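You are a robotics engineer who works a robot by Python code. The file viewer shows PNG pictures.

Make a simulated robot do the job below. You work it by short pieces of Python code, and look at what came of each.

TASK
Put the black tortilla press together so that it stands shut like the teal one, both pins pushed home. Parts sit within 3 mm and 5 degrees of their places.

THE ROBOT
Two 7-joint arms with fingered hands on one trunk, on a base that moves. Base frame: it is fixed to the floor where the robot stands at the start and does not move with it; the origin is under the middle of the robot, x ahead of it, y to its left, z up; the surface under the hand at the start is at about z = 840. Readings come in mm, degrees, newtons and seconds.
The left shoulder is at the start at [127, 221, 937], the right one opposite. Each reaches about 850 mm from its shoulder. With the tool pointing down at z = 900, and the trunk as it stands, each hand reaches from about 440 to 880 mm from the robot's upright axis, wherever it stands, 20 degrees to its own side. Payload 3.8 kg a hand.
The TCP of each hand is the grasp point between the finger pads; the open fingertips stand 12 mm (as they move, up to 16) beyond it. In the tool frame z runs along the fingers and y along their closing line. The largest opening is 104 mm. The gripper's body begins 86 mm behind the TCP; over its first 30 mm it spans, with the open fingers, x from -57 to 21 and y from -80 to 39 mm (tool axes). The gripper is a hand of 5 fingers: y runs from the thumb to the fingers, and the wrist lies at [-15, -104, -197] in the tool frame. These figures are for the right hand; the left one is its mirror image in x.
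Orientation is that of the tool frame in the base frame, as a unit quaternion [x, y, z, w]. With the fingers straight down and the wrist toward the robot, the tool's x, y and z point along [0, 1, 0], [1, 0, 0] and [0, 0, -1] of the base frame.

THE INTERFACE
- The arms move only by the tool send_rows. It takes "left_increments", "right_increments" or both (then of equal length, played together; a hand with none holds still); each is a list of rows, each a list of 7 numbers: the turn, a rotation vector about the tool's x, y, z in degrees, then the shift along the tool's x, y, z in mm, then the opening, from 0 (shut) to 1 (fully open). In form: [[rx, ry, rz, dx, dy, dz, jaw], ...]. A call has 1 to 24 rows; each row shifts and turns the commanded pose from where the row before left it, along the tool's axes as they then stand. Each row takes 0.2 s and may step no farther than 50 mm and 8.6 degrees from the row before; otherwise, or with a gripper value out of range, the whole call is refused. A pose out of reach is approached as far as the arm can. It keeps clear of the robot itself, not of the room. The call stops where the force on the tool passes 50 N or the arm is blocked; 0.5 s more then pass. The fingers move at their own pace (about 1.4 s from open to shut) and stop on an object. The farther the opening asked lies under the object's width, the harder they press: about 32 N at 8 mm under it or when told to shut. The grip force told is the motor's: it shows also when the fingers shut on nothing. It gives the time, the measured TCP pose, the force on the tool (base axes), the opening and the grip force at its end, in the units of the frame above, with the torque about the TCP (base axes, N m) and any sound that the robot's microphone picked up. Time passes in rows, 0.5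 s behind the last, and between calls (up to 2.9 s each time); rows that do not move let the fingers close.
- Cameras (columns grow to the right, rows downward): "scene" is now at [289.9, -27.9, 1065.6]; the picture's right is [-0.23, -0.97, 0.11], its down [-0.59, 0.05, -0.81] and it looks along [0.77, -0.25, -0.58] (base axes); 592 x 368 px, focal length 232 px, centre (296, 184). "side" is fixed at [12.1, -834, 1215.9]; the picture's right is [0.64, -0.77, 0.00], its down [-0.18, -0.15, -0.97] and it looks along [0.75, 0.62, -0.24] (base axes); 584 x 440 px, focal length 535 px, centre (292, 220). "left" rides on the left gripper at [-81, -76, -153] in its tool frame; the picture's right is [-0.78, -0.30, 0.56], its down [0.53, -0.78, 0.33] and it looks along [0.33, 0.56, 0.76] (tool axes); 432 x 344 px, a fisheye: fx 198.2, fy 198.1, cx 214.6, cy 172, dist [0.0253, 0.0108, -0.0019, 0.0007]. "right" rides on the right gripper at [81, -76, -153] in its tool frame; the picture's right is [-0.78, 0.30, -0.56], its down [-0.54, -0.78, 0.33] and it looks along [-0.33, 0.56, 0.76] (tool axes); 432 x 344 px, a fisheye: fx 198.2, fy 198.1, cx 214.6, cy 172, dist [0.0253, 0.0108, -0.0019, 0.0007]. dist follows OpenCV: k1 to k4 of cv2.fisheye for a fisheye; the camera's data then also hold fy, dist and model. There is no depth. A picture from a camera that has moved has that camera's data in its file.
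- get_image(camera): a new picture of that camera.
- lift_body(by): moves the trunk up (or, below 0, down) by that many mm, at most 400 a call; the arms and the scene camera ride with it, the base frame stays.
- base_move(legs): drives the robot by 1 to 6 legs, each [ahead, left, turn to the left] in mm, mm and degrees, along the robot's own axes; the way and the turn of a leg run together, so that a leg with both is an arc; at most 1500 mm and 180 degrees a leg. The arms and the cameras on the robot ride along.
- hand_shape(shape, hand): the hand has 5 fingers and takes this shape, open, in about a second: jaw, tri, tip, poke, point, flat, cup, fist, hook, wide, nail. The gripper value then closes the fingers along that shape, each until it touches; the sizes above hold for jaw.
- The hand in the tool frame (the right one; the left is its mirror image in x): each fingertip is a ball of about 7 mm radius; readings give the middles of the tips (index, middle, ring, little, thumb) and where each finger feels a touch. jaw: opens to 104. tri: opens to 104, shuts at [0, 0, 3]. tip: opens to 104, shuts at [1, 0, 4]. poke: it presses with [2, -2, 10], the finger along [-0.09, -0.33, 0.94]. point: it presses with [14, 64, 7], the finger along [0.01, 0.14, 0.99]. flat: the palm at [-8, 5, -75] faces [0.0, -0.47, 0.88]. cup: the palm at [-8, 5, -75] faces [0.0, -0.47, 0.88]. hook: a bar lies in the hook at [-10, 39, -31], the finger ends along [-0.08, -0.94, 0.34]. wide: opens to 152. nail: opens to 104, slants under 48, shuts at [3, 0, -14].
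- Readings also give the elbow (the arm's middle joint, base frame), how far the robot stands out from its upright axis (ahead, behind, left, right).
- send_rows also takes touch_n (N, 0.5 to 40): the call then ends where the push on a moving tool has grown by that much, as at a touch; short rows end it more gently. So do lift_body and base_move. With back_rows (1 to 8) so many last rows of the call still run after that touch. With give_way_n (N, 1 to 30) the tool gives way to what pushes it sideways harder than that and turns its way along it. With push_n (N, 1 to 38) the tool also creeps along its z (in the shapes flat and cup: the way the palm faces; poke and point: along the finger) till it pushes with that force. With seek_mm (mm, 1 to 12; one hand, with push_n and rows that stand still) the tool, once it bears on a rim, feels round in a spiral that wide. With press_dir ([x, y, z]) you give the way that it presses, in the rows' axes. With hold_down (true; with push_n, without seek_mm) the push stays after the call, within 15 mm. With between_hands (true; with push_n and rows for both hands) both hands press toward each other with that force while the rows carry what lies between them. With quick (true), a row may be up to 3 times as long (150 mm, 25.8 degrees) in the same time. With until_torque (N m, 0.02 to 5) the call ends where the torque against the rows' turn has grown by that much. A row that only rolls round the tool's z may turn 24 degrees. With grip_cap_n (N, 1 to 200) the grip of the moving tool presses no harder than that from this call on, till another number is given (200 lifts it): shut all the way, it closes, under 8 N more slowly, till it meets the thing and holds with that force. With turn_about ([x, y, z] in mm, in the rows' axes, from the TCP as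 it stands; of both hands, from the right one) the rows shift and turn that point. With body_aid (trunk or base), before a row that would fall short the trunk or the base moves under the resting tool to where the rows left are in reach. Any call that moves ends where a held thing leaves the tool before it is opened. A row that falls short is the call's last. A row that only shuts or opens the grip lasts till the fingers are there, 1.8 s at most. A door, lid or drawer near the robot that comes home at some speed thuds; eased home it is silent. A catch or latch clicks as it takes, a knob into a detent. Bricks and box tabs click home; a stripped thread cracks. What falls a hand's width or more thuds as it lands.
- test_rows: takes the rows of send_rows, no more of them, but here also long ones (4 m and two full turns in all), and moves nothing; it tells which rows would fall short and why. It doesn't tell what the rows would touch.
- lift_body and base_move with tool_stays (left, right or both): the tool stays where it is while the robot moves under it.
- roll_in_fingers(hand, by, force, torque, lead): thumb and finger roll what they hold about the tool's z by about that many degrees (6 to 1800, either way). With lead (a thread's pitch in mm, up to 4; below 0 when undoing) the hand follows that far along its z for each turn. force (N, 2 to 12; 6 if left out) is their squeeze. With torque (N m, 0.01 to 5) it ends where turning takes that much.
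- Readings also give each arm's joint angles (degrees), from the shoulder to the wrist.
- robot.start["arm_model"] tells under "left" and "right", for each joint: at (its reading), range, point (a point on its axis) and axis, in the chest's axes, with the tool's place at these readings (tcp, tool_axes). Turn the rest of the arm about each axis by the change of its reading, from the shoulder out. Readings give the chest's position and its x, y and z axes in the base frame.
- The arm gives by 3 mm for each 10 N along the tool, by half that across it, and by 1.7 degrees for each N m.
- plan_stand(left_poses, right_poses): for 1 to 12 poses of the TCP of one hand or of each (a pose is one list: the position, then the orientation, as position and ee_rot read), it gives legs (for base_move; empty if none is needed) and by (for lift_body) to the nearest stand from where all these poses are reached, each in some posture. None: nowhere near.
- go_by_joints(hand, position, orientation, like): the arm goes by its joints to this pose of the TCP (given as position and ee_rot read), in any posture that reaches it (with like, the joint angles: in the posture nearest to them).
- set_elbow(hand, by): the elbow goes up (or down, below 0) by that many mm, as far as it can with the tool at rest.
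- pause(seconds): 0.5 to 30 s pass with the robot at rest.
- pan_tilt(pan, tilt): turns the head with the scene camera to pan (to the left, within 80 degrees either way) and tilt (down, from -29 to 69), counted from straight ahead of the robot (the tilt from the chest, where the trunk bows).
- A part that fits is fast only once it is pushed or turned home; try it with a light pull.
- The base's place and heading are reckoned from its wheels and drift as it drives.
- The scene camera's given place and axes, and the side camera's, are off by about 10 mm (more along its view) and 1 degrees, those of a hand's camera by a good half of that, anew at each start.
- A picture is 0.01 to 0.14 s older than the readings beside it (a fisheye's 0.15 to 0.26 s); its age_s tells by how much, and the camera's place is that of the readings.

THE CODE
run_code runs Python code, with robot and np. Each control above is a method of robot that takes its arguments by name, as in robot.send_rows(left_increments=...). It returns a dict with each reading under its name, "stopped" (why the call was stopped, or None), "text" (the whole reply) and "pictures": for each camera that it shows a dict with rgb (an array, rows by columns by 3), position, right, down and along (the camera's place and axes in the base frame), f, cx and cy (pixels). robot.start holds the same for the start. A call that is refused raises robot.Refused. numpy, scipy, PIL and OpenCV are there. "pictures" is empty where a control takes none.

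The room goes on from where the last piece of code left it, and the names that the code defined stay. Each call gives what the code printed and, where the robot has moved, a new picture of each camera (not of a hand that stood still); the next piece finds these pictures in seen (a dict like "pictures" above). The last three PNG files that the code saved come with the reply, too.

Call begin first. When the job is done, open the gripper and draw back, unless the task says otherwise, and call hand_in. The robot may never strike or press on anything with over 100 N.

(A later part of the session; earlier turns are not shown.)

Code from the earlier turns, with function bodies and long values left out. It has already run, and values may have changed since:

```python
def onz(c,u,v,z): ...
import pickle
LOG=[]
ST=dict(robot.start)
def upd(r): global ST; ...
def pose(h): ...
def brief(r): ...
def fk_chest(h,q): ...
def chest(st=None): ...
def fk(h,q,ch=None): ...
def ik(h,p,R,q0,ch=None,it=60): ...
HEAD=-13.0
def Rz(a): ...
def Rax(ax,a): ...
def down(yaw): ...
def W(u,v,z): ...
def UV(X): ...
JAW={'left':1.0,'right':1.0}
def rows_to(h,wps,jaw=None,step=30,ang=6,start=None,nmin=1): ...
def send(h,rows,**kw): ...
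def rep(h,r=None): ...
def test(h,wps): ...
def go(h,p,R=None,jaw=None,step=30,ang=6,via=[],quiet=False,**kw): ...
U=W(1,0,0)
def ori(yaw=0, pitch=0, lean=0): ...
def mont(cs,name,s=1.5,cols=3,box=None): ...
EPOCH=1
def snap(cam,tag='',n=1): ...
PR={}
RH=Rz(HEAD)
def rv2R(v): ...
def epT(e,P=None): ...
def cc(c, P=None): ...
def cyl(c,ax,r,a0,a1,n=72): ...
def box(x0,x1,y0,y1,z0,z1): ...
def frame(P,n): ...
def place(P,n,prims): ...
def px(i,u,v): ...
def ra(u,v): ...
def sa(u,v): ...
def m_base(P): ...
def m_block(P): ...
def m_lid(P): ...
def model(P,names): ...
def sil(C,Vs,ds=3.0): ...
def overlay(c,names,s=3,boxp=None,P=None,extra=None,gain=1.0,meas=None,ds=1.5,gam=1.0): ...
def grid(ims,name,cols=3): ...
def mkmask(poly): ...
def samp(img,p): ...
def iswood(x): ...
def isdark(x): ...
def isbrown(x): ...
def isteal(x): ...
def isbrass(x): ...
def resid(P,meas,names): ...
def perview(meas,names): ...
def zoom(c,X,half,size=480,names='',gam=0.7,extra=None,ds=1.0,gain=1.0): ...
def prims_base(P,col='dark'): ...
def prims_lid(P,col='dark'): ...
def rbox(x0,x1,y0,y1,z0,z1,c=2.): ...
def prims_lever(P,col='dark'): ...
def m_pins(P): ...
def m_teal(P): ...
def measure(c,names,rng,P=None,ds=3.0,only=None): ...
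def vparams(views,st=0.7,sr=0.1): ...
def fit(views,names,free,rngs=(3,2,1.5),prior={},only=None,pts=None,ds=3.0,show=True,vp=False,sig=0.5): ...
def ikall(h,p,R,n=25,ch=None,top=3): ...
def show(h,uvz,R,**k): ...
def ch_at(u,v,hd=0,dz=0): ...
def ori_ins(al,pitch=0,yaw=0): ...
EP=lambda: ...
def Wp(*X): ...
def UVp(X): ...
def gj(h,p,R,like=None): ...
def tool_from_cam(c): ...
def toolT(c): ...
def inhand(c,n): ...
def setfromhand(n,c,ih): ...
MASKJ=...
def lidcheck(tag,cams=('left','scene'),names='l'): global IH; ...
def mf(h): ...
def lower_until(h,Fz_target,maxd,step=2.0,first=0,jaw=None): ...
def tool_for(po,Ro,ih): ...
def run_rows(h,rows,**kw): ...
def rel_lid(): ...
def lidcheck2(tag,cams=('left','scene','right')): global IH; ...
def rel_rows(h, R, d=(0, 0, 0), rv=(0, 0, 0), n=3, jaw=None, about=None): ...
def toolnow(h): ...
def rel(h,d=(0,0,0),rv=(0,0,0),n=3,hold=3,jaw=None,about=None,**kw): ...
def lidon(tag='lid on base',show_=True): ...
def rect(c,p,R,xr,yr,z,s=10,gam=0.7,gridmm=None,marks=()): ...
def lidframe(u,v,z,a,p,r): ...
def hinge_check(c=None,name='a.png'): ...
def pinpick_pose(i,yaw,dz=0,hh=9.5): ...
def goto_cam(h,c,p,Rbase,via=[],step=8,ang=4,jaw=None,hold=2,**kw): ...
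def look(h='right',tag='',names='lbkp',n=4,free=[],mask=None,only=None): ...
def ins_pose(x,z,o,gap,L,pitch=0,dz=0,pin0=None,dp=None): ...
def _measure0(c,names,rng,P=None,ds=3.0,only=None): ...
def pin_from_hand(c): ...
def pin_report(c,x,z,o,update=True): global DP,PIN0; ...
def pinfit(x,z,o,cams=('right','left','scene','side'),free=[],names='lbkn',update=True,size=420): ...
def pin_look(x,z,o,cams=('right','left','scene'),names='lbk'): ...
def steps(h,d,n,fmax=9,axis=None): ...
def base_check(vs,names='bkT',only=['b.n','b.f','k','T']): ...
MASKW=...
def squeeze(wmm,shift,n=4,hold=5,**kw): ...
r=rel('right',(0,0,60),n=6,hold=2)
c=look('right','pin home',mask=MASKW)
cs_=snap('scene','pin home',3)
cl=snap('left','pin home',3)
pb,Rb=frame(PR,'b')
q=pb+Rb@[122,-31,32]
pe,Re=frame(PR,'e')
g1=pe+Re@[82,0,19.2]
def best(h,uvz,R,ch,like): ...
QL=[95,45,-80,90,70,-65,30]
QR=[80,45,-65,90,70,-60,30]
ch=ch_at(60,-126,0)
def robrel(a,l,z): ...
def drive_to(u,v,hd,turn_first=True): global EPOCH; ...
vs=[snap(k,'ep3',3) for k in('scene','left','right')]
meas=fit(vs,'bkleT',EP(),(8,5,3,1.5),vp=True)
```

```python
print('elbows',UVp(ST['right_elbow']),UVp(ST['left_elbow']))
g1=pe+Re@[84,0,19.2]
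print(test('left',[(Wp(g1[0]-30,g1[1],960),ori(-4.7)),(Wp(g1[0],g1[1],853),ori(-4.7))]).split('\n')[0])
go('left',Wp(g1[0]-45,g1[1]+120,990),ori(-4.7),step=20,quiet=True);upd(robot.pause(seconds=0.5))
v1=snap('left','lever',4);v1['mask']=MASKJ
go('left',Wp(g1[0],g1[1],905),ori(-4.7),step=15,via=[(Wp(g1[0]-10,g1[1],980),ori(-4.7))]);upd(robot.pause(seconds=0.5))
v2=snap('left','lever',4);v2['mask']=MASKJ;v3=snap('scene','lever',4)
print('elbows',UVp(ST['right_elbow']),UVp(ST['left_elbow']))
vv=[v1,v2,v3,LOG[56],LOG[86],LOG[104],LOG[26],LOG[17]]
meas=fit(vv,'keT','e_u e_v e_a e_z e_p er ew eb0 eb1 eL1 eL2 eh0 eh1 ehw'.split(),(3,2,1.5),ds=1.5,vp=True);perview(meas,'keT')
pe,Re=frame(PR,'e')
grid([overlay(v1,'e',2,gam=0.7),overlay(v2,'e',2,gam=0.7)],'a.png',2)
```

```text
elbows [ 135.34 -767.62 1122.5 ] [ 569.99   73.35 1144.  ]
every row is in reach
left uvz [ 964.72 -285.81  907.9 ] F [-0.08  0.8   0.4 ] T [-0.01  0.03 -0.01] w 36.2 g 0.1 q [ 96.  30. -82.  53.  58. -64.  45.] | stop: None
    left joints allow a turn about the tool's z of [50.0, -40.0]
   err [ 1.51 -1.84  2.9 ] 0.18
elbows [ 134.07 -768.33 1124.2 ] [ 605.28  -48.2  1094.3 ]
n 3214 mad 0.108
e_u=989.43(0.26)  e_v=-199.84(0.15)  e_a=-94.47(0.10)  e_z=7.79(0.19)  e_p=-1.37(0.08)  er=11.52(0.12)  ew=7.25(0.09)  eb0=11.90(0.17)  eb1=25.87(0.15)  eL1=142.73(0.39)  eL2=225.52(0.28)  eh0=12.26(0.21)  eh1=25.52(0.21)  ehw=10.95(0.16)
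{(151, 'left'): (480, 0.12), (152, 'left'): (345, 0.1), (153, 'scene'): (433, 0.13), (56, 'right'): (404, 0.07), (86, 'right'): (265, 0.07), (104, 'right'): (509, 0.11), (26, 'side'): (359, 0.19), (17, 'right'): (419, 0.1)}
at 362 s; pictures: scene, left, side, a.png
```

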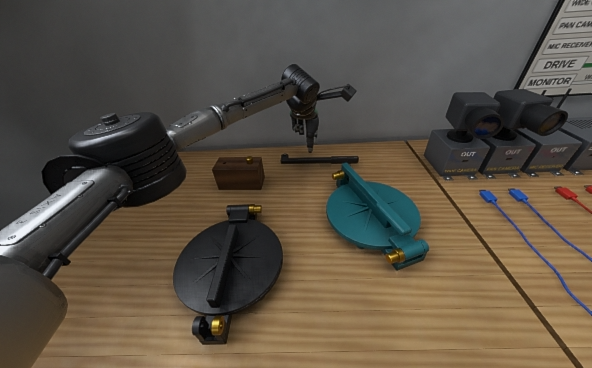

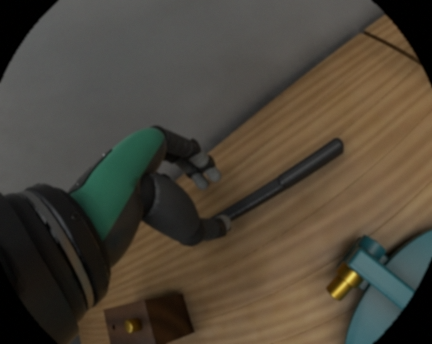

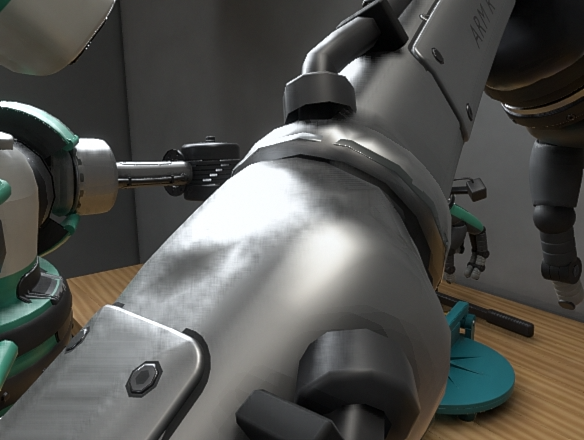

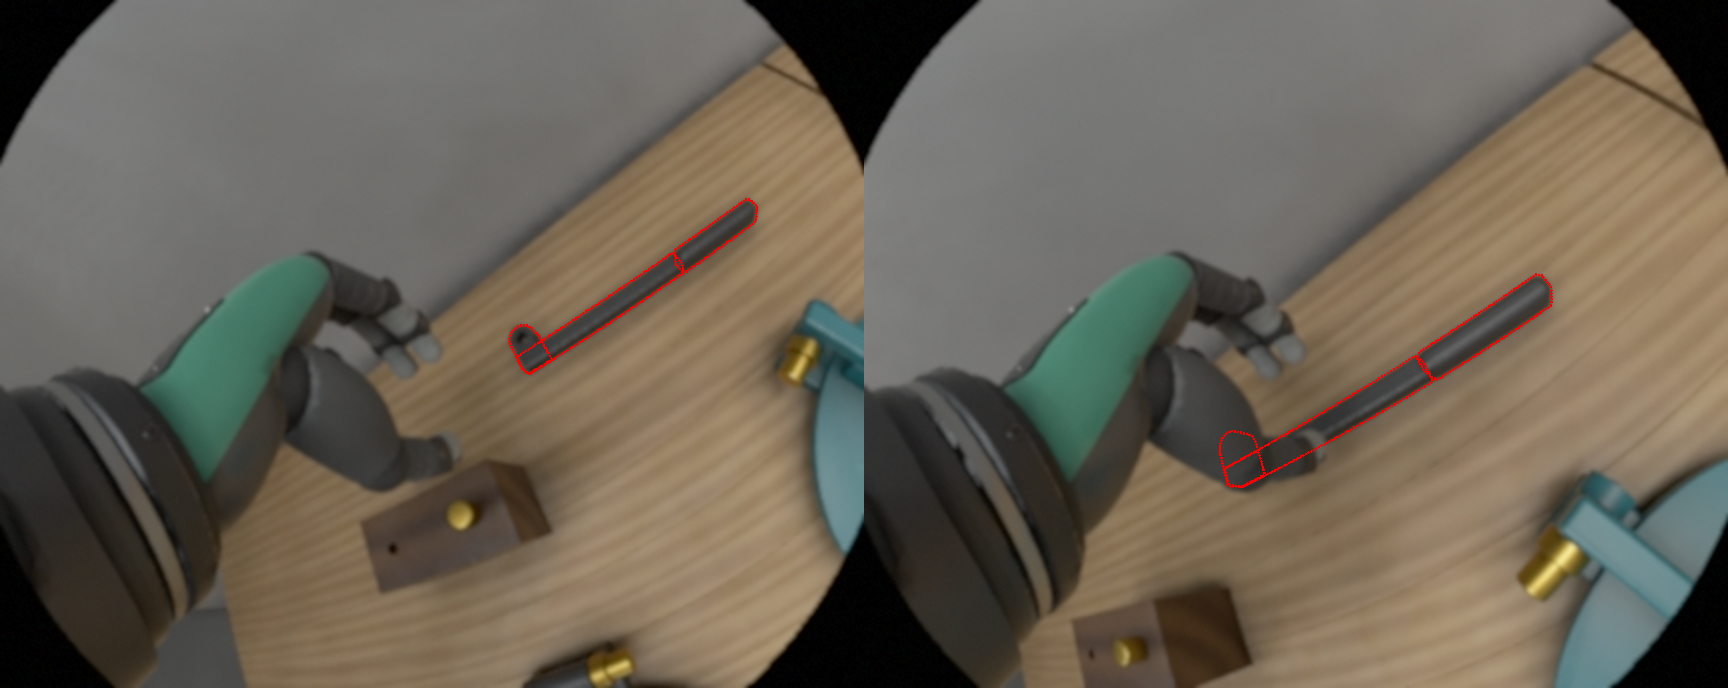

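```python
r=upd(robot.set_elbow(hand='right',by=-110));rep('right',r);print(UVp(ST['right_elbow']))
g1=pe+Re@[88,0,19.0];print(g1)
Rg=ori(PR['e_a']+90)
r=goto_cam('left',v2,[g1[0],g1[1],872],Rg,step=8,jaw=0.33,hold=1)
r=rel('left',(0,0,-21),n=8,hold=0,touch_n=3)
print(UVp(pose('left')[0]))
```

```text
right uvz [ 544.78 -671.77 1100.2 ] F [-0.09  0.39 -1.1 ] T [ 0.03  0.01 -0.03] w 41.7 g 0.1 q [  60.   49.   -8.  121.   61. -102.   23.] | stop: None
[ 223.58 -739.63 1014.2 ]
[ 963.63 -286.06  851.1 ]
left uvz [ 962.86 -287.98  869.3 ] F [-0.37  0.73  0.7 ] T [0.02 0.   0.01] w 34.5 g 0.1 q [ 92.  29. -82.  52.  57. -60.  46.] | stop: None
    left joints allow a turn about the tool's z of [50.0, -40.0]
left uvz [ 962.79 -288.1   852.4 ] F [-0.32 -0.38  0.2 ] T [-0.03 -0.04 -0.04] w 34.8 g 0.0 q [ 90.  28. -82.  50.  56. -59.  47.] | stop: stopped in row 8 (left hand): the force on the tool changed by as much as was asked; the commanded pose now lies on the row's line, as far along as the tool got
    left_touch [[-10.9, 24.0, 12.7], [13.8, 21.9, 12.2], None, None, None]
    left joints allow a turn about the tool's z of [50.0, -40.0]
    stopped in row 8 (left hand) the force on the tool changed by as much as was asked; the commanded pose now lies on the row's line, as far along as the tool got
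[ 963.11 -285.87  852.4 ]
at 367 s; pictures: scene, left, side
```

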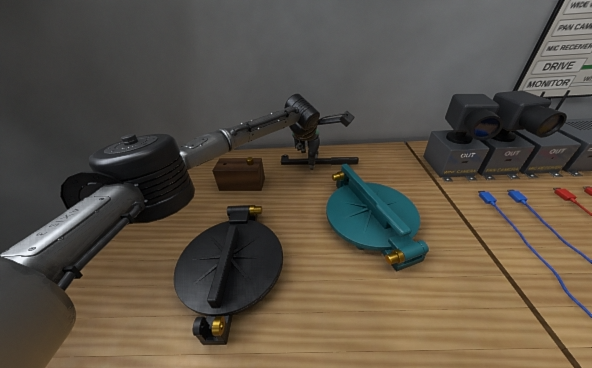

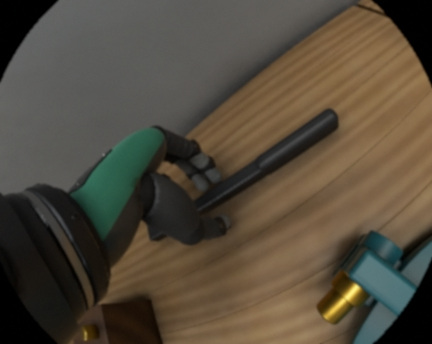

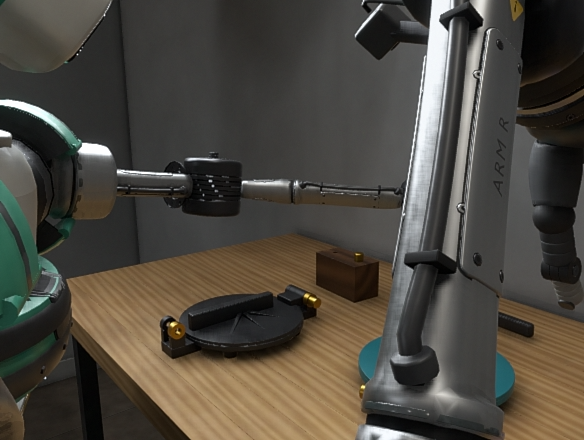

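```python
r=send('left',[[0,0,0,0,0,-1.2,0.33]])
r=send('left',[[0,0,0,0,0,0,0.0]]*12,grip_cap_n=200);rep('left',r)
EP_=['e_u','e_v','e_z','e_a','e_p','e_r']
c=snap('left','lever gripped',3);c['mask']=MASKJ
IE=inhand(c,'e')
if ST['left_gripper_force']>10:
    r=send('left',[[0,0,0,0,0,-3,0]]*9+[[0,0,0,0,0,0,0]]*4);rep('left',r)
def levercheck(h,cams,names='keT',mask=None,rngs=(5,4,3,2,1.5,1.2),free=EP_,prior={}):
    global IE
    vs=[snap(k,'lever',3) for k in cams]
    for v in vs:
        if v['cam']=='left':v['mask']=MASKJ
    if names.replace('e',''):fit([v for v in vs if v['cam']!='side'],names.replace('e',''),[],(3,2,1.5),ds=2.,vp=True,show=False)
    setfromhand('e',vs[0],IE)
    pri={'e_r':(PR['e_r'],3)};pri.update(prior)
    meas=fit(vs,names,free,rngs,pri,ds=1.0,only=['e.']);perview(meas,names)
    IE=p,R=inhand(vs[0],'e');print('in hand: hole',p,'L',R[:,0]*100,'y',R[:,1]*100);return vs
vs=levercheck('left',('left','scene'))
pe,Re=frame(PR,'e')
grid([zoom(v,pe+Re@[110,0,19],140,700,'e') for v in vs],'a.png',2)
```

```text
left uvz [ 962.85 -287.47  852.3 ] F [-0.15 -0.24 -0.3 ] T [ 0.    0.   -0.01] w 9.7 g 32.0 q [ 90.  28. -82.  51.  56. -59.  47.] | stop: None
    left_mean force [-0.46, 0.09, -0.14]
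    left_touch [[-4.6, 7.8, 4.2], [11.2, 8.2, 3.5], None, None, [1.2, -6.5, 1.3]]
    right_mean force [-0.02, -0.02, 0.02]
    left joints allow a turn about the tool's z of [50.0, -40.0]
left uvz [ 963.57 -288.85  879.7 ] F [-0.01 -0.41 -3.6 ] T [-0.02  0.01 -0.06] w 7.3 g 31.8 q [ 92.  29. -81.  52.  56. -62.  45.] | stop: None
    left_mean force [-0.33, -0.04, -3.99]
    left_touch [[-8.3, 9.2, 3.4], [8.0, 7.5, 3.0], None, None, [0.0, -6.3, 3.4]]
    right_mean force [0.08, -0.18, -0.01]
    left joints allow a turn about the tool's z of [50.0, -40.0]
n 407 mad 0.129
e_u=996.41(0.19)  e_v=-196.59(0.18)  e_z=46.07(0.38)  e_a=-98.59(0.09)  e_p=6.26(0.18)  e_r=88.39(0.55)
{(155, 'left'): (294, 0.13), (156, 'scene'): (113, 0.13)}
in hand: hole [91.8  24.92 -7.59] L [-99.13  -6.69  11.31] y [-11.46   1.88 -99.32]
at 375 s; pictures: scene, left, side, a.png
```

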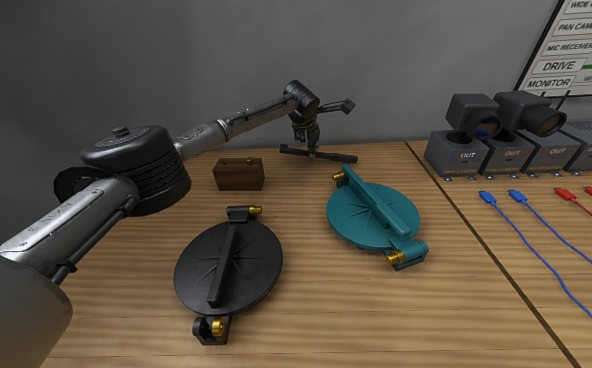

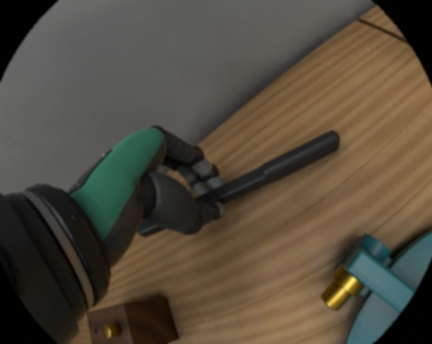

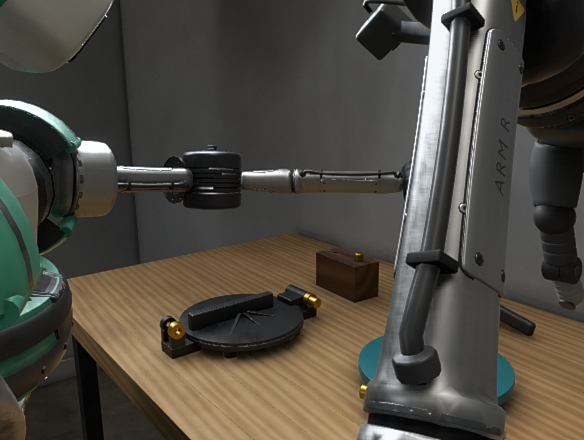

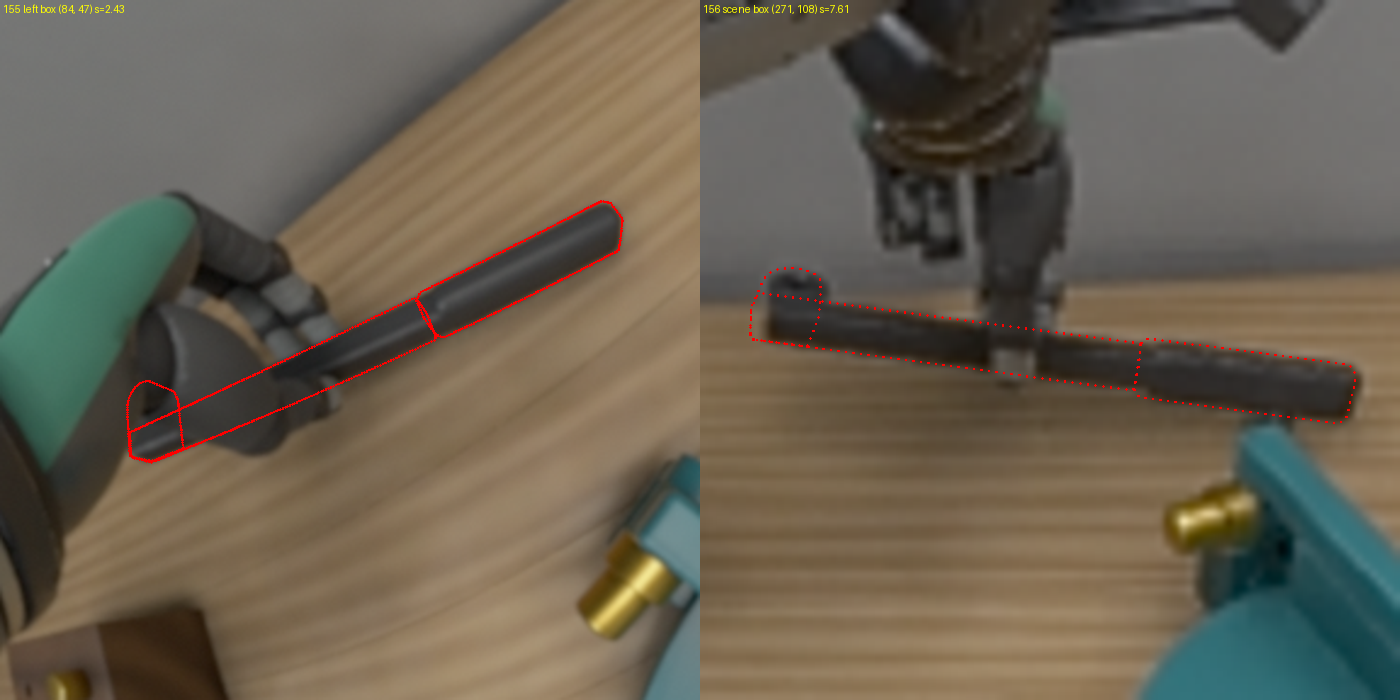

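```python
upd(robot.pause(seconds=4))
vs=levercheck('left',('left','scene'))
r=send('left',[[0,0,0,0,-8,-3,0]]*3+[[0,0,0,0,8,0,0]]*3+[[0,0,0,0,-8,0,0]]*3+[[0,0,0,0,0,0,0]]*3);rep('left',r)
vs=levercheck('left',('left','scene'))
ch=ch_at(60,-126,0)
def ori_from(x,z):
    x=RH@np.array(x,float);z=RH@np.array(z,float);x/=np.linalg.norm(x);z/=np.linalg.norm(z);return np.array([x,np.cross(z,x),z]).T
for yaw in(0,-30,-60,-90):
  for roll in (0,30,45,60):
    RL=Rz(yaw)@Rax(U,roll)@ori_from([-1,0,0],[0,-1,0]);RR=np.array([RL[:,0],-RL[:,2],RL[:,1]]).T
    print(yaw,roll,best('left',(600,-100,1000),RL,ch,QL),best('right',(600,-100,1000),RR,ch,QR))
```

```text
n 161 mad 0.157
e_u=981.45(0.54)  e_v=-197.68(0.32)  e_z=77.18(0.71)  e_a=-104.81(0.16)  e_p=17.51(0.23)  e_r=84.35(1.10)
{(157, 'left'): (59, 0.36), (158, 'scene'): (102, 0.1)}
in hand: hole [ 88.57   9.98 -38.89] L [-93.7  -16.74  30.67] y [-31.75   4.12 -94.74]
left uvz [ 939.41 -286.01  887.9 ] F [ 0.54  0.33 -3.6 ] T [-0.01  0.05 -0.01] w 7.5 g 31.5 q [ 92.  34. -80.  63.  54. -66.  51.] | stop: None
    left_mean force [0.06, 0.03, -4.22]
    left_touch [[-7.6, 3.7, 2.3], [10.1, 11.8, 4.0], None, None, [8.4, -6.1, 2.4]]
    right_mean force [-0.12, -0.01, -0.13]
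    left joints allow a turn about the tool's z of [60.0, -50.0]
n 114 mad 0.139
e_u=952.14(0.64)  e_v=-202.42(1.09)  e_z=97.08(1.06)  e_a=-103.03(0.26)  e_p=25.85(0.33)  e_r=81.80(1.65)
{(159, 'left'): (26, 0.49), (160, 'scene'): (88, 0.11)}
in hand: hole [ 81.31   5.3  -49.26] L [-88.85 -12.76  44.07] y [-45.2    7.84 -88.86]
0 0 ('e0 m44', [74.0, 46.0, -58.0, 94.0, 113.0, -69.0, 128.0], [325.0, 287.0, 1035.0]) ('e0 m36', [93.0, 22.0, -66.0, 77.0, 101.0, -79.0, -36.0], [399.0, -431.0, 1095.0])
0 30 ('e0 m29', [101.0, 39.0, -80.0, 91.0, 105.0, -83.0, 143.0], [364.0, 255.0, 1126.0]) ('e0 m45', [69.0, 26.0, -42.0, 84.0, 106.0, -70.0, -49.0], [361.0, -457.0, 993.0])
0 45 ('e0 m25', [112.0, 31.0, -91.0, 86.0, 105.0, -90.0, 146.0], [379.0, 219.0, 1172.0]) ('e0 m44', [56.0, 21.0, -29.0, 84.0, 109.0, -69.0, -58.0], [337.0, -439.0, 942.0])
0 60 ('e0 m19', [121.0, 21.0, -101.0, 80.0, 106.0, -96.0, 147.0], [386.0, 170.0, 1211.0]) ('e0 m36', [47.0, 13.0, -18.0, 82.0, 112.0, -72.0, -68.0], [313.0, -403.0, 903.0])
-30 0 ('e0 m17', [85.0, 27.0, -62.0, 60.0, 121.0, -98.0, 97.0], [385.0, 204.0, 1058.0]) ('e0 m44', [94.0, 28.0, -69.0, 92.0, 84.0, -71.0, 2.0], [389.0, -461.0, 1099.0])
-30 30 ('e0 m21', [103.0, 29.0, -82.0, 71.0, 112.0, -94.0, 106.0], [389.0, 208.0, 1134.0]) ('e0 m34', [74.0, 43.0, -59.0, 110.0, 77.0, -40.0, -1.0], [333.0, -528.0, 1028.0])
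-30 45 ('e0 m21', [111.0, 26.0, -90.0, 76.0, 106.0, -94.0, 111.0], [389.0, 195.0, 1168.0]) ('e0 m32', [70.0, 49.0, -64.0, 112.0, 81.0, -17.0, -8.0], [308.0, -552.0, 1023.0])
-30 60 ('e0 m19', [118.0, 21.0, -97.0, 79.0, 100.0, -96.0, 117.0], [389.0, 174.0, 1199.0]) ('e0 m33', [71.0, 52.0, -75.0, 111.0, 52.0, 9.0, 20.0], [300.0, -560.0, 1026.0])
-60 0 ('e93 m0', [100.0, -4.0, -78.0, 5.0, 119.0, -115.0, 54.0], [408.0, 43.0, 1119.0]) ('e0 m40', [100.0, 28.0, -77.0, 100.0, 68.0, -75.0, 42.0], [390.0, -460.0, 1124.0])
-60 30 ('e0 m9', [106.0, 13.0, -88.0, 46.0, 113.0, -106.0, 68.0], [408.0, 129.0, 1149.0]) ('e0 m22', [79.0, 39.0, -68.0, 122.0, 28.0, -61.0, 55.0], [349.0, -512.0, 1037.0])
-60 45 ('e0 m16', [111.0, 18.0, -91.0, 63.0, 106.0, -99.0, 77.0], [400.0, 157.0, 1171.0]) ('e0 m18', [64.0, 41.0, -63.0, 126.0, 3.0, -51.0, 62.0], [317.0, -521.0, 986.0])
-60 60 ('e0 m21', [116.0, 21.0, -94.0, 77.0, 97.0, -94.0, 85.0], [393.0, 171.0, 1189.0]) ('e0 m19', [46.0, 39.0, -56.0, 125.0, -26.0, -39.0, 71.0], [274.0, -511.0, 928.0])
-90 0 ('e177 m0', [103.0, -11.0, -89.0, 5.0, 115.0, -115.0, 30.0], [399.0, 8.0, 1131.0]) ('e0 m29', [111.0, 22.0, -88.0, 98.0, 65.0, -86.0, 78.0], [396.0, -428.0, 1169.0])
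-90 30 ('e15 m0', [107.0, -5.0, -87.0, 21.0, 101.0, -115.0, 30.0], [405.0, 38.0, 1151.0]) ('e0 m20', [91.0, 24.0, -82.0, 117.0, 17.0, -95.0, 83.0], [394.0, -441.0, 1076.0])
-90 45 ('e0 m13', [112.0, 10.0, -93.0, 52.0, 105.0, -102.0, 43.0], [406.0, 114.0, 1173.0]) ('e0 m23', [62.0, 20.0, -68.0, 121.0, -20.0, -91.0, 67.0], [350.0, -421.0, 951.0])
-90 60 ('e0 m23', [113.0, 20.0, -91.0, 74.0, 96.0, -92.0, 54.0], [397.0, 164.0, 1181.0]) ('e0 m24', [47.0, 19.0, -65.0, 120.0, -47.0, -78.0, 67.0], [301.0, -415.0, 896.0])
at 383 s; pictures: scene, left, side
```

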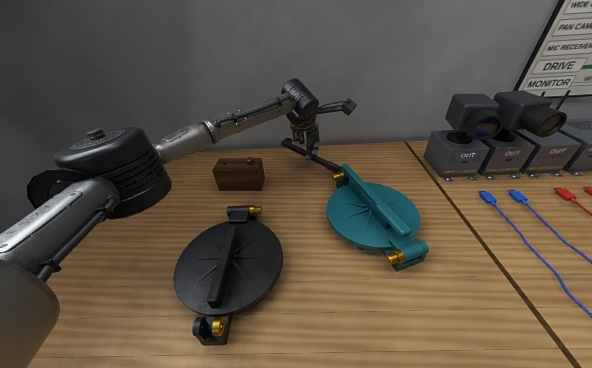

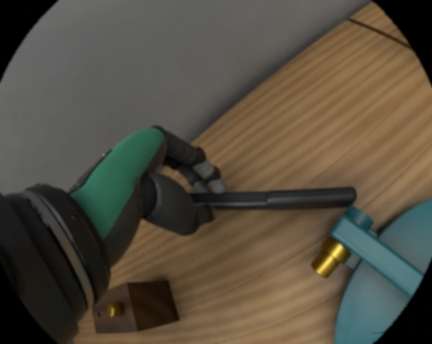

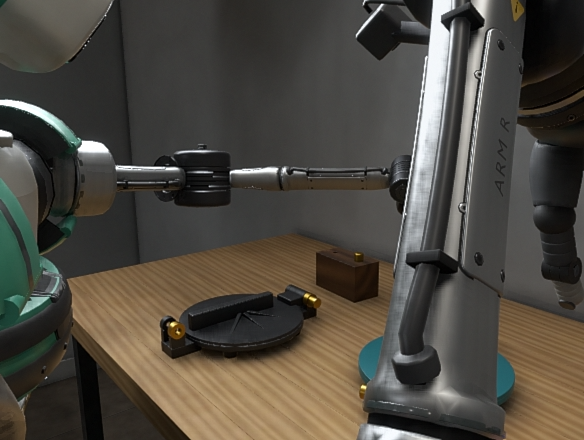

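```python
r=rel('left',(26,0,-8),rv=(0,0,8),n=8,hold=0,touch_n=5)
r=rel('left',(0,0,-27),n=12,hold=2,touch_n=6)
print(UVp(pose('left')[0]))
c=snap('left','lever',3);c['mask']=MASKJ;cs_=snap('scene','lever',3)
grid([overlay(c,'',2,gam=0.7),zoom(cs_,[960,-300,850],150,688)],'a.png',2)
```

```text
left uvz [ 965.16 -285.5   881.1 ] F [ 0.09 -0.39 -3.  ] T [ 0.06 -0.01 -0.03] w 7.1 g 31.8 q [ 92.  27. -80.  50.  51. -66.  54.] | stop: None
    left_touch [[-7.7, 11.3, 4.0], [6.0, -3.5, -2.0], None, None, [-16.8, 1.7, -1.2]]
    left joints allow a turn about the tool's z of [60.0, -30.0]
left uvz [ 963.05 -285.68  865.9 ] F [-0.13  1.    0.  ] T [-0.27  0.24 -0.14] w 6.0 g 32.4 q [ 91.  27. -82.  50.  53. -63.  54.] | stop: stopped in row 11 (left hand): the force on the tool changed by as much as was asked; the commanded pose now lies on the row's line, as far along as the tool got
    left_touch [[-5.2, -0.7, 5.0], [9.6, 15.5, 4.7], None, None, [12.3, -2.6, 1.0]]
    left joints allow a turn about the tool's z of [60.0, -30.0]
    stopped in row 11 (left hand) the force on the tool changed by as much as was asked; the commanded pose now lies on the row's line, as far along as the tool got
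[ 963.36 -283.45  865.9 ]
at 387 s; pictures: scene, left, side, a.png
```

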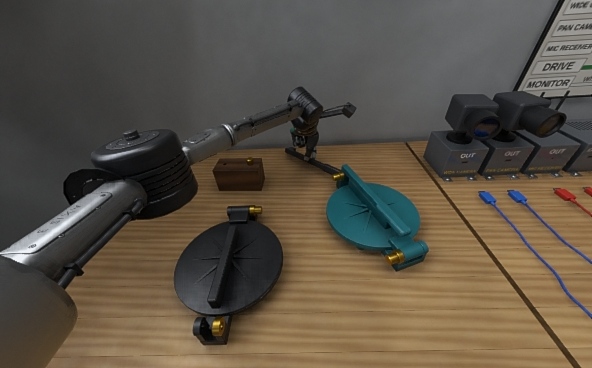

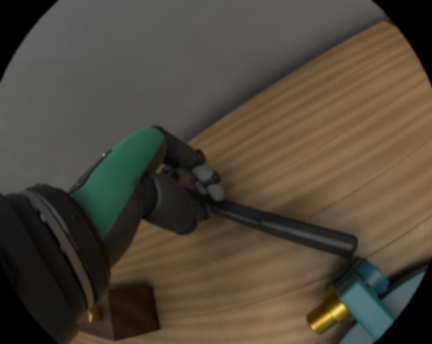

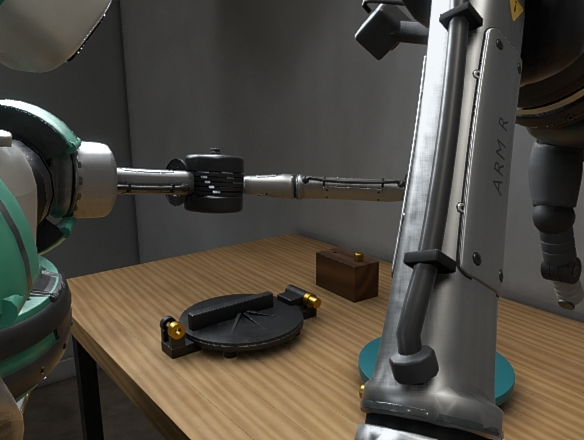

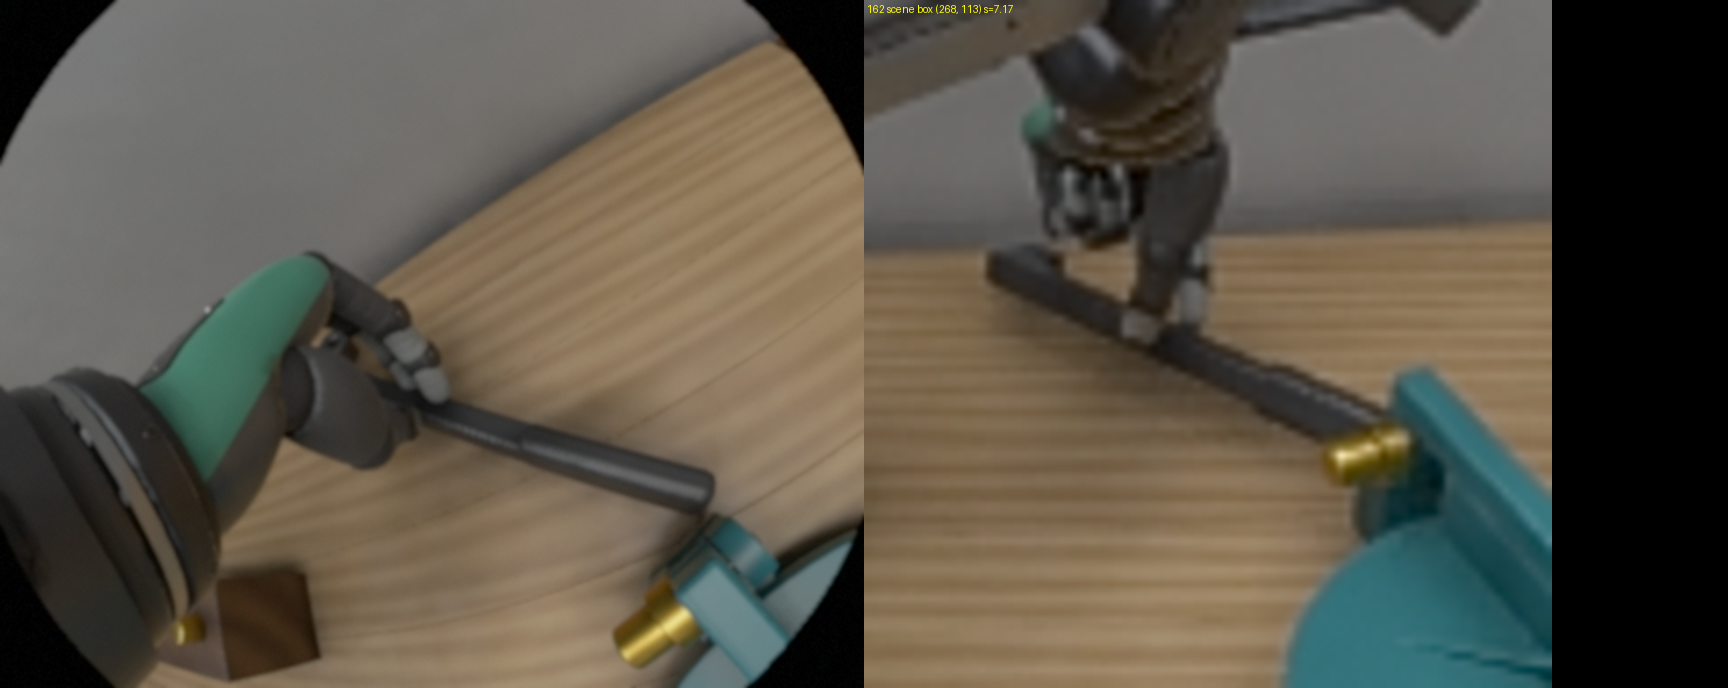

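```python
r=send('left',[[0,0,0,0,0,0,0.1]]*3+[[0,0,0,0,0,0,0.2]]*2+[[0,0,0,0,0,0,0.4]]*4);rep('left',r)
r=rel('left',(0,0,45),n=6,hold=2)
r=rel('left',(-20,70,40),n=6,hold=3)
c=snap('left','lever',4);c['mask']=MASKJ;cs_=snap('scene','lever',4)
fit([c,cs_],'kT',[],(3,2,1.5),ds=2.,vp=True,show=False)
grid([overlay(c,'T',2,gam=0.7),zoom(cs_,[960,-300,850],150,688)],'a.png',2)
```

```text
left uvz [ 963.95 -286.5   866.1 ] F [-0.26  0.25  0.8 ] T [-0.01 -0.01  0.04] w 43.3 g 0.1 q [ 91.  26. -82.  49.  52. -64.  55.] | stop: None
    left_mean force [-0.08, 0.88, 0.64]
    right_mean force [0.01, 0.01, 0.02]
    left joints allow a turn about the tool's z of [60.0, -30.0]
left uvz [ 962.57 -285.38  910.2 ] F [ 0.2   0.46 -0.4 ] T [ 0.01 -0.01  0.  ] w 43.2 g 0.2 q [ 95.  28. -80.  51.  53. -68.  53.] | stop: None
    left_mean force [-0.43, -0.13, -0.2]
    right_mean force [-0.37, 0.04, 0.14]
    left joints allow a turn about the tool's z of [60.0, -30.0]
left uvz [ 944.43 -215.27  949.3 ] F [-0.13 -0.34  0.  ] T [ 0.06  0.   -0.01] w 43.2 g 0.1 q [ 97.  43. -80.  69.  56. -73.  53.] | stop: None
    left_mean force [-0.09, -0.17, 0.22]
    right_mean force [0.04, 0.15, 0.0]
    left joints allow a turn about the tool's z of [70.0, -60.0]
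at 394 s; pictures: scene, left, side, a.png
```

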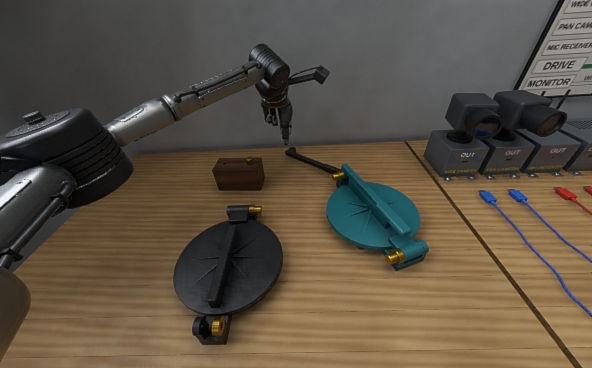

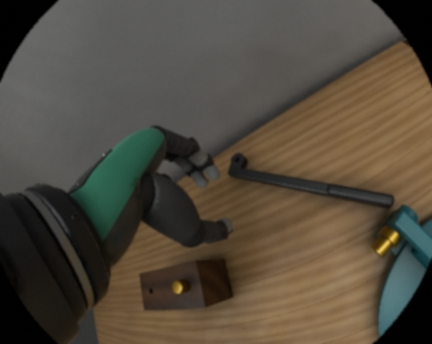

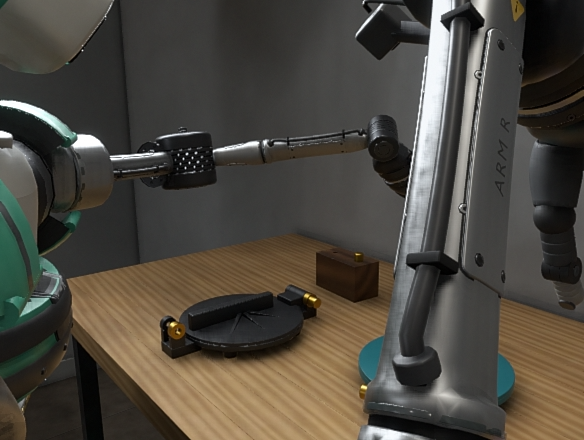

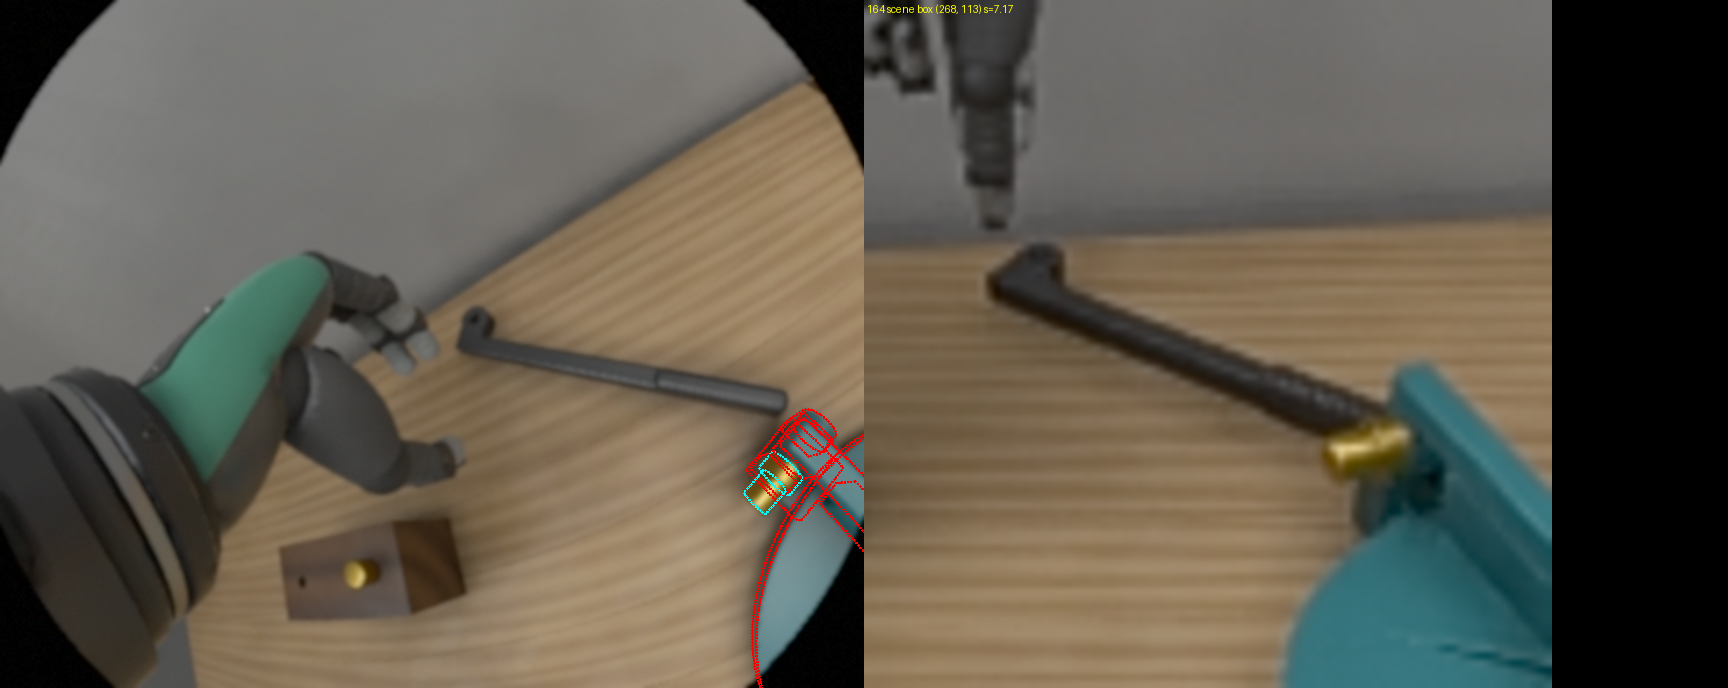

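```python
C=cc(c);hh=onz(C,477/2,320/2,856);en=onz(C,783/2,402/2,853);print(hh,en)
PR.update(e_u=hh[0],e_v=hh[1],e_z=7.8,e_p=-1.37,e_r=90.,e_a=np.degrees(np.arctan2(*(en-hh)[[1,0]]))+4.8)
meas=fit([c,cs_],'keT',['e_u','e_v','e_a'],(6,4,3,2,1.2),ds=1.0,only=['e.']);perview(meas,'keT')
pe,Re=frame(PR,'e');g1=pe+Re@[103,0,19];print(g1)
print(test('left',[(Wp(g1[0],g1[1],930),ori(PR['e_a']+90)),(Wp(g1[0],g1[1],853),ori(PR['e_a']+90))]))
def vert_pair(a):
    RL=ori_from([0,0,-1],[np.cos(np.radians(a)),np.sin(np.radians(a)),0]);return RL,np.array([RL[:,0],-RL[:,2],RL[:,1]]).T
for st in[(60,100,0),(60,-20,10)]:
  ch=ch_at(*st)
  for a in(-60,-75,-90):
    RL,RR=vert_pair(a)
    print(st,a,best('left',(640,170,970),RL,ch,[75,46,-58,94,20,-20,100]),best('right',(640,170,1005),RR,ch,[83,32,-67,87,41,-58,-38]))
grid([overlay(c,'e',2,gam=0.7),zoom(cs_,[960,-300,850],150,688,'e')],'a.png',2)
```

```text
[1031.46 -224.53  856.  ] [ 874.26 -382.57  853.  ]
n 475 mad 0.204
e_u=1033.14(0.13)  e_v=-222.84(0.13)  e_a=-130.39(0.04)
{(163, 'left'): (390, 0.2), (164, 'scene'): (85, 0.23)}
[ 951.95 -288.96  851.47]
every row is in reach
left fingertips at the last pose, as now bent (base frame): [[872.0, -525.0, 850.0], [885.0, -516.0, 850.0], [878.0, -477.0, 909.0], [887.0, -469.0, 916.0], [845.0, -475.0, 850.0]]
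(60, 100, 0) -60 ('e0 m26', [15.0, 22.0, -18.0, 118.0, 13.0, -24.0, 101.0], [171.0, 424.0, 846.0]) ('e0 m39', [86.0, 42.0, -89.0, 105.0, 40.0, 7.0, -53.0], [347.0, -296.0, 1057.0])
(60, 100, 0) -75 ('e0 m33', [32.0, 47.0, -36.0, 111.0, 42.0, -8.0, 99.0], [220.0, 523.0, 929.0]) ('e0 m32', [63.0, 36.0, -66.0, 112.0, 6.0, -19.0, -35.0], [327.0, -272.0, 973.0])
(60, 100, 0) -90 ('e0 m45', [83.0, 59.0, -95.0, 99.0, 47.0, 21.0, 119.0], [287.0, 555.0, 1063.0]) ('e0 m30', [62.0, 29.0, -68.0, 114.0, -14.0, -40.0, -21.0], [336.0, -240.0, 958.0])
(60, -20, 10) -60 ('e0 m36', [30.0, 42.0, -30.0, 108.0, 37.0, -11.0, 99.0], [146.0, 406.0, 911.0]) ('e0 m41', [70.0, 34.0, -71.0, 103.0, 20.0, -10.0, -45.0], [404.0, -326.0, 993.0])
(60, -20, 10) -75 ('e0 m47', [80.0, 59.0, -90.0, 97.0, 51.0, 18.0, 115.0], [203.0, 466.0, 1054.0]) ('e0 m36', [63.0, 27.0, -67.0, 108.0, -8.0, -31.0, -26.0], [397.0, -296.0, 962.0])
(60, -20, 10) -90 ('e0 m31', [94.0, 51.0, -108.0, 81.0, 32.0, 39.0, 141.0], [244.0, 449.0, 1085.0]) ('e0 m38', [66.0, 19.0, -72.0, 106.0, -20.0, -52.0, -16.0], [405.0, -256.0, 962.0])
at 394 s; pictures: scene, side, a.png
```

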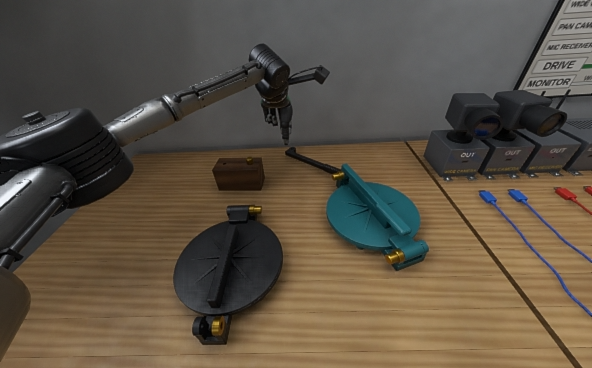

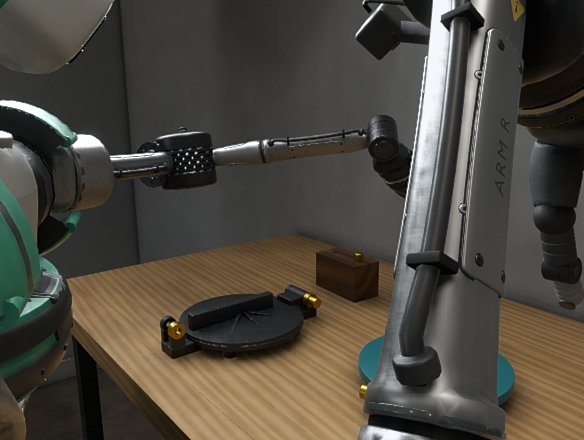

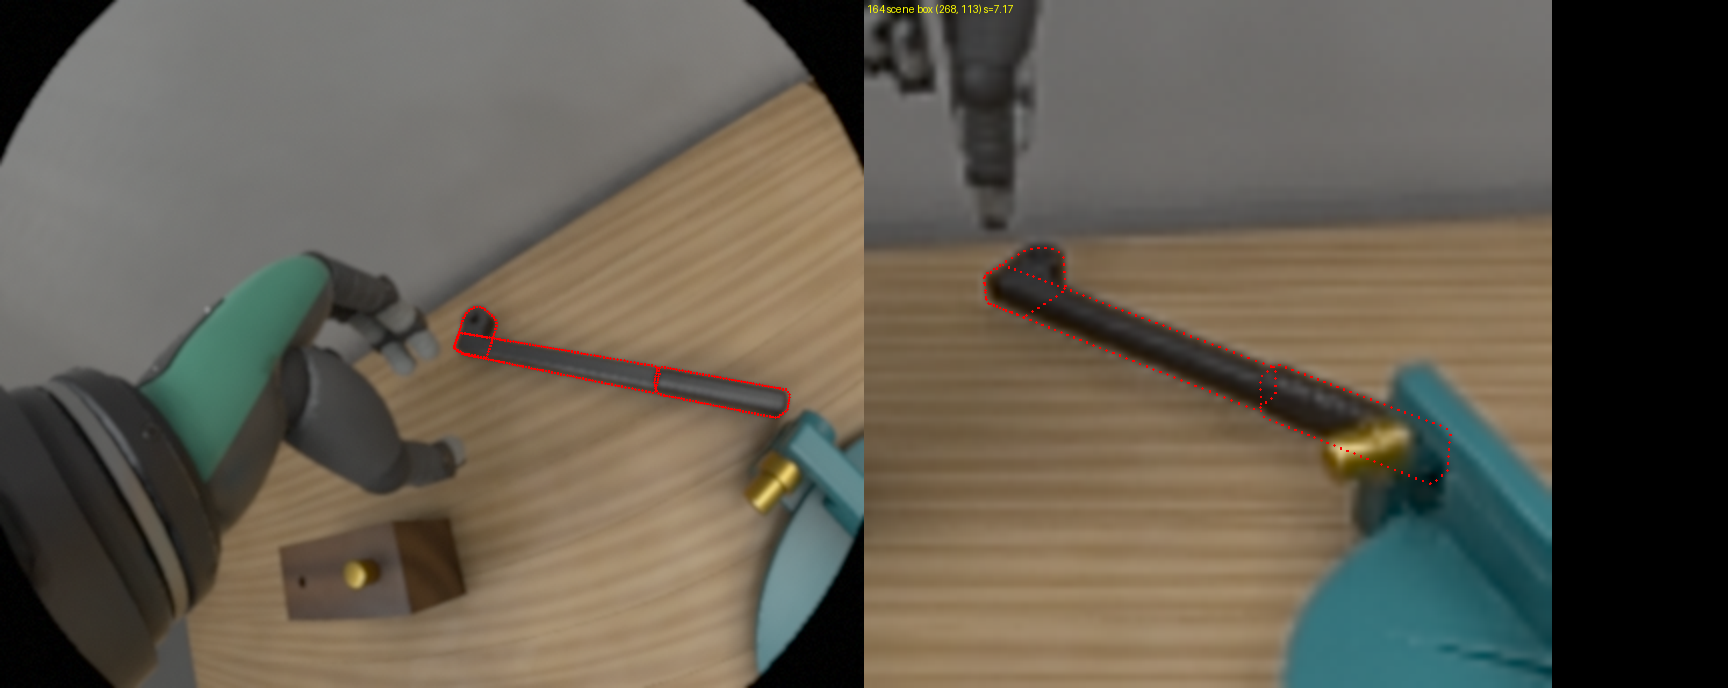

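```python
upd(robot.hand_shape(shape='jaw',hand='left'));JAW['left']=0.33
Rg=ori(PR['e_a']+90)
go('left',Wp(g1[0],g1[1],895),Rg,step=15,jaw=0.33);upd(robot.pause(seconds=0.5))
c=look('left','lever',names='keT',mask=MASKJ)
r=goto_cam('left',c,[g1[0],g1[1],866],Rg,step=8,hold=1)
r=rel('left',(0,0,-15),n=8,hold=0,touch_n=2.5)
r=send('left',[[0,0,0,0,0,-0.8,0.33]])
r=send('left',[[0,0,0,0,0,0,0.0]]*14,grip_cap_n=16);rep('left',r)
c=snap('left','lever gripped',3);c['mask']=MASKJ
IE=inhand(c,'e')
def avgFT(h,n=8):
    F=[];T=[]
    for i in range(n):
        r=upd(robot.pause(seconds=0.5));F.append(UV(r[h+'_mean force']));T.append(UV(r[h+'_torque']))
    print('F',np.mean(F,0),'T mNm',np.mean(T,0)*1000,'w',r[h+'_width'],'g',r[h+'_gripper_force'],r.get(h+'_touch'))
if ST['left_gripper_force']>6:
    r=send('left',[[0,0,0,0,0,-2,0]]*7+[[0,0,0,0,0,0,0]]*2);rep('left',r)
    vs=levercheck('left',('left','scene'))
    avgFT('left',6)
    vs=levercheck('left',('left','scene'))
    pe,Re=frame(PR,'e')
    grid([zoom(v,pe+Re@[110,0,19],140,700,'e') for v in vs],'a.png',2)
```

```text
left uvz [ 950.97 -289.39  895.5 ] F [-0.4  -0.91 -0.3 ] T [0.01 0.   0.01] w 34.5 g 0.0 q [ 90.  33. -72.  50.  78. -57.  -4.] | stop: None
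    left joints allow a turn about the tool's z of [20.0, -80.0]
   err [-0.65  1.76  0.5 ] 0.34
{(165, 'left'): (465, 0.17)}
left uvz [ 951.02 -292.26  865.  ] F [ 0.46 -0.2  -0.1 ] T [-0.01  0.01  0.01] w 34.5 g 0.1 q [ 87.  31. -73.  47.  78. -54.  -5.] | stop: None
    left joints allow a turn about the tool's z of [20.0, -80.0]
left uvz [ 950.96 -294.22  852.5 ] F [ 0.2  -0.88  1.7 ] T [-0.04 -0.01  0.01] w 34.5 g 0.1 q [ 86.  31. -73.  46.  78. -52.  -6.] | stop: None
    left_touch [[-8.7, 25.5, 12.3], [6.7, 23.9, 12.2], None, None, [-4.0, -28.3, 11.8]]
    left joints allow a turn about the tool's z of [20.0, -80.0]
left uvz [ 950.24 -292.44  851.8 ] F [-1.57  0.15  2.4 ] T [0.06 0.01 0.  ] w 9.1 g 15.6 q [ 86.  30. -73.  46.  78. -52.  -6.] | stop: None
    left_mean force [-0.3, 0.32, 1.63]
    left_touch [[-6.7, 6.8, 4.0], [10.8, 6.1, 4.1], [27.1, 5.7, 0.3], None, [-0.7, -10.3, 3.7]]
    right_mean force [-0.02, -0.05, -0.01]
    left joints allow a turn about the tool's z of [20.0, -80.0]
left uvz [ 950.19 -293.58  865.5 ] F [ 0.34  0.28 -4.5 ] T [ 0.03 -0.   -0.02] w 8.5 g 16.1 q [ 87.  31. -72.  47.  78. -54.  -5.] | stop: None
    left_mean force [-0.06, 0.06, -4.63]
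    left_touch [[-7.5, 6.5, 4.1], [9.9, 6.6, 3.2], [27.5, 5.9, 0.4], None, [-0.4, -7.9, 3.2]]
    right_mean force [-0.02, -0.03, 0.02]
    left joints allow a turn about the tool's z of [20.0, -80.0]
n 363 mad 0.128
e_u=1031.10(0.16)  e_v=-217.75(0.12)  e_z=18.95(0.24)  e_a=-128.21(0.11)  e_p=-2.22(0.19)  e_r=92.32(0.59)
{(167, 'left'): (294, 0.11), (168, 'scene'): (69, 0.35)}
in hand: hole [107.7   12.34   2.59] L [-99.87   3.53  -3.61] y [  3.44  -4.7  -99.83]
F [ 0.05  0.02 -4.63] T mNm [ 16.37 -11.62  -5.  ] w 8.3 g 16.3 [[-7.1, 6.3, 3.4], [11.8, 5.8, 3.8], [26.8, 4.3, -0.1], None, [0.5, -8.3, 2.9]]
n 379 mad 0.134
e_u=1030.45(0.17)  e_v=-218.52(0.12)  e_z=18.45(0.24)  e_a=-127.78(0.11)  e_p=-1.70(0.21)  e_r=90.46(0.65)
{(169, 'left'): (303, 0.12), (170, 'scene'): (76, 0.26)}
in hand: hole [107.14  12.24   3.33] L [-99.87   4.31  -2.66] y [  2.6   -1.4  -99.96]
at 410 s; pictures: scene, left, side, a.png
```

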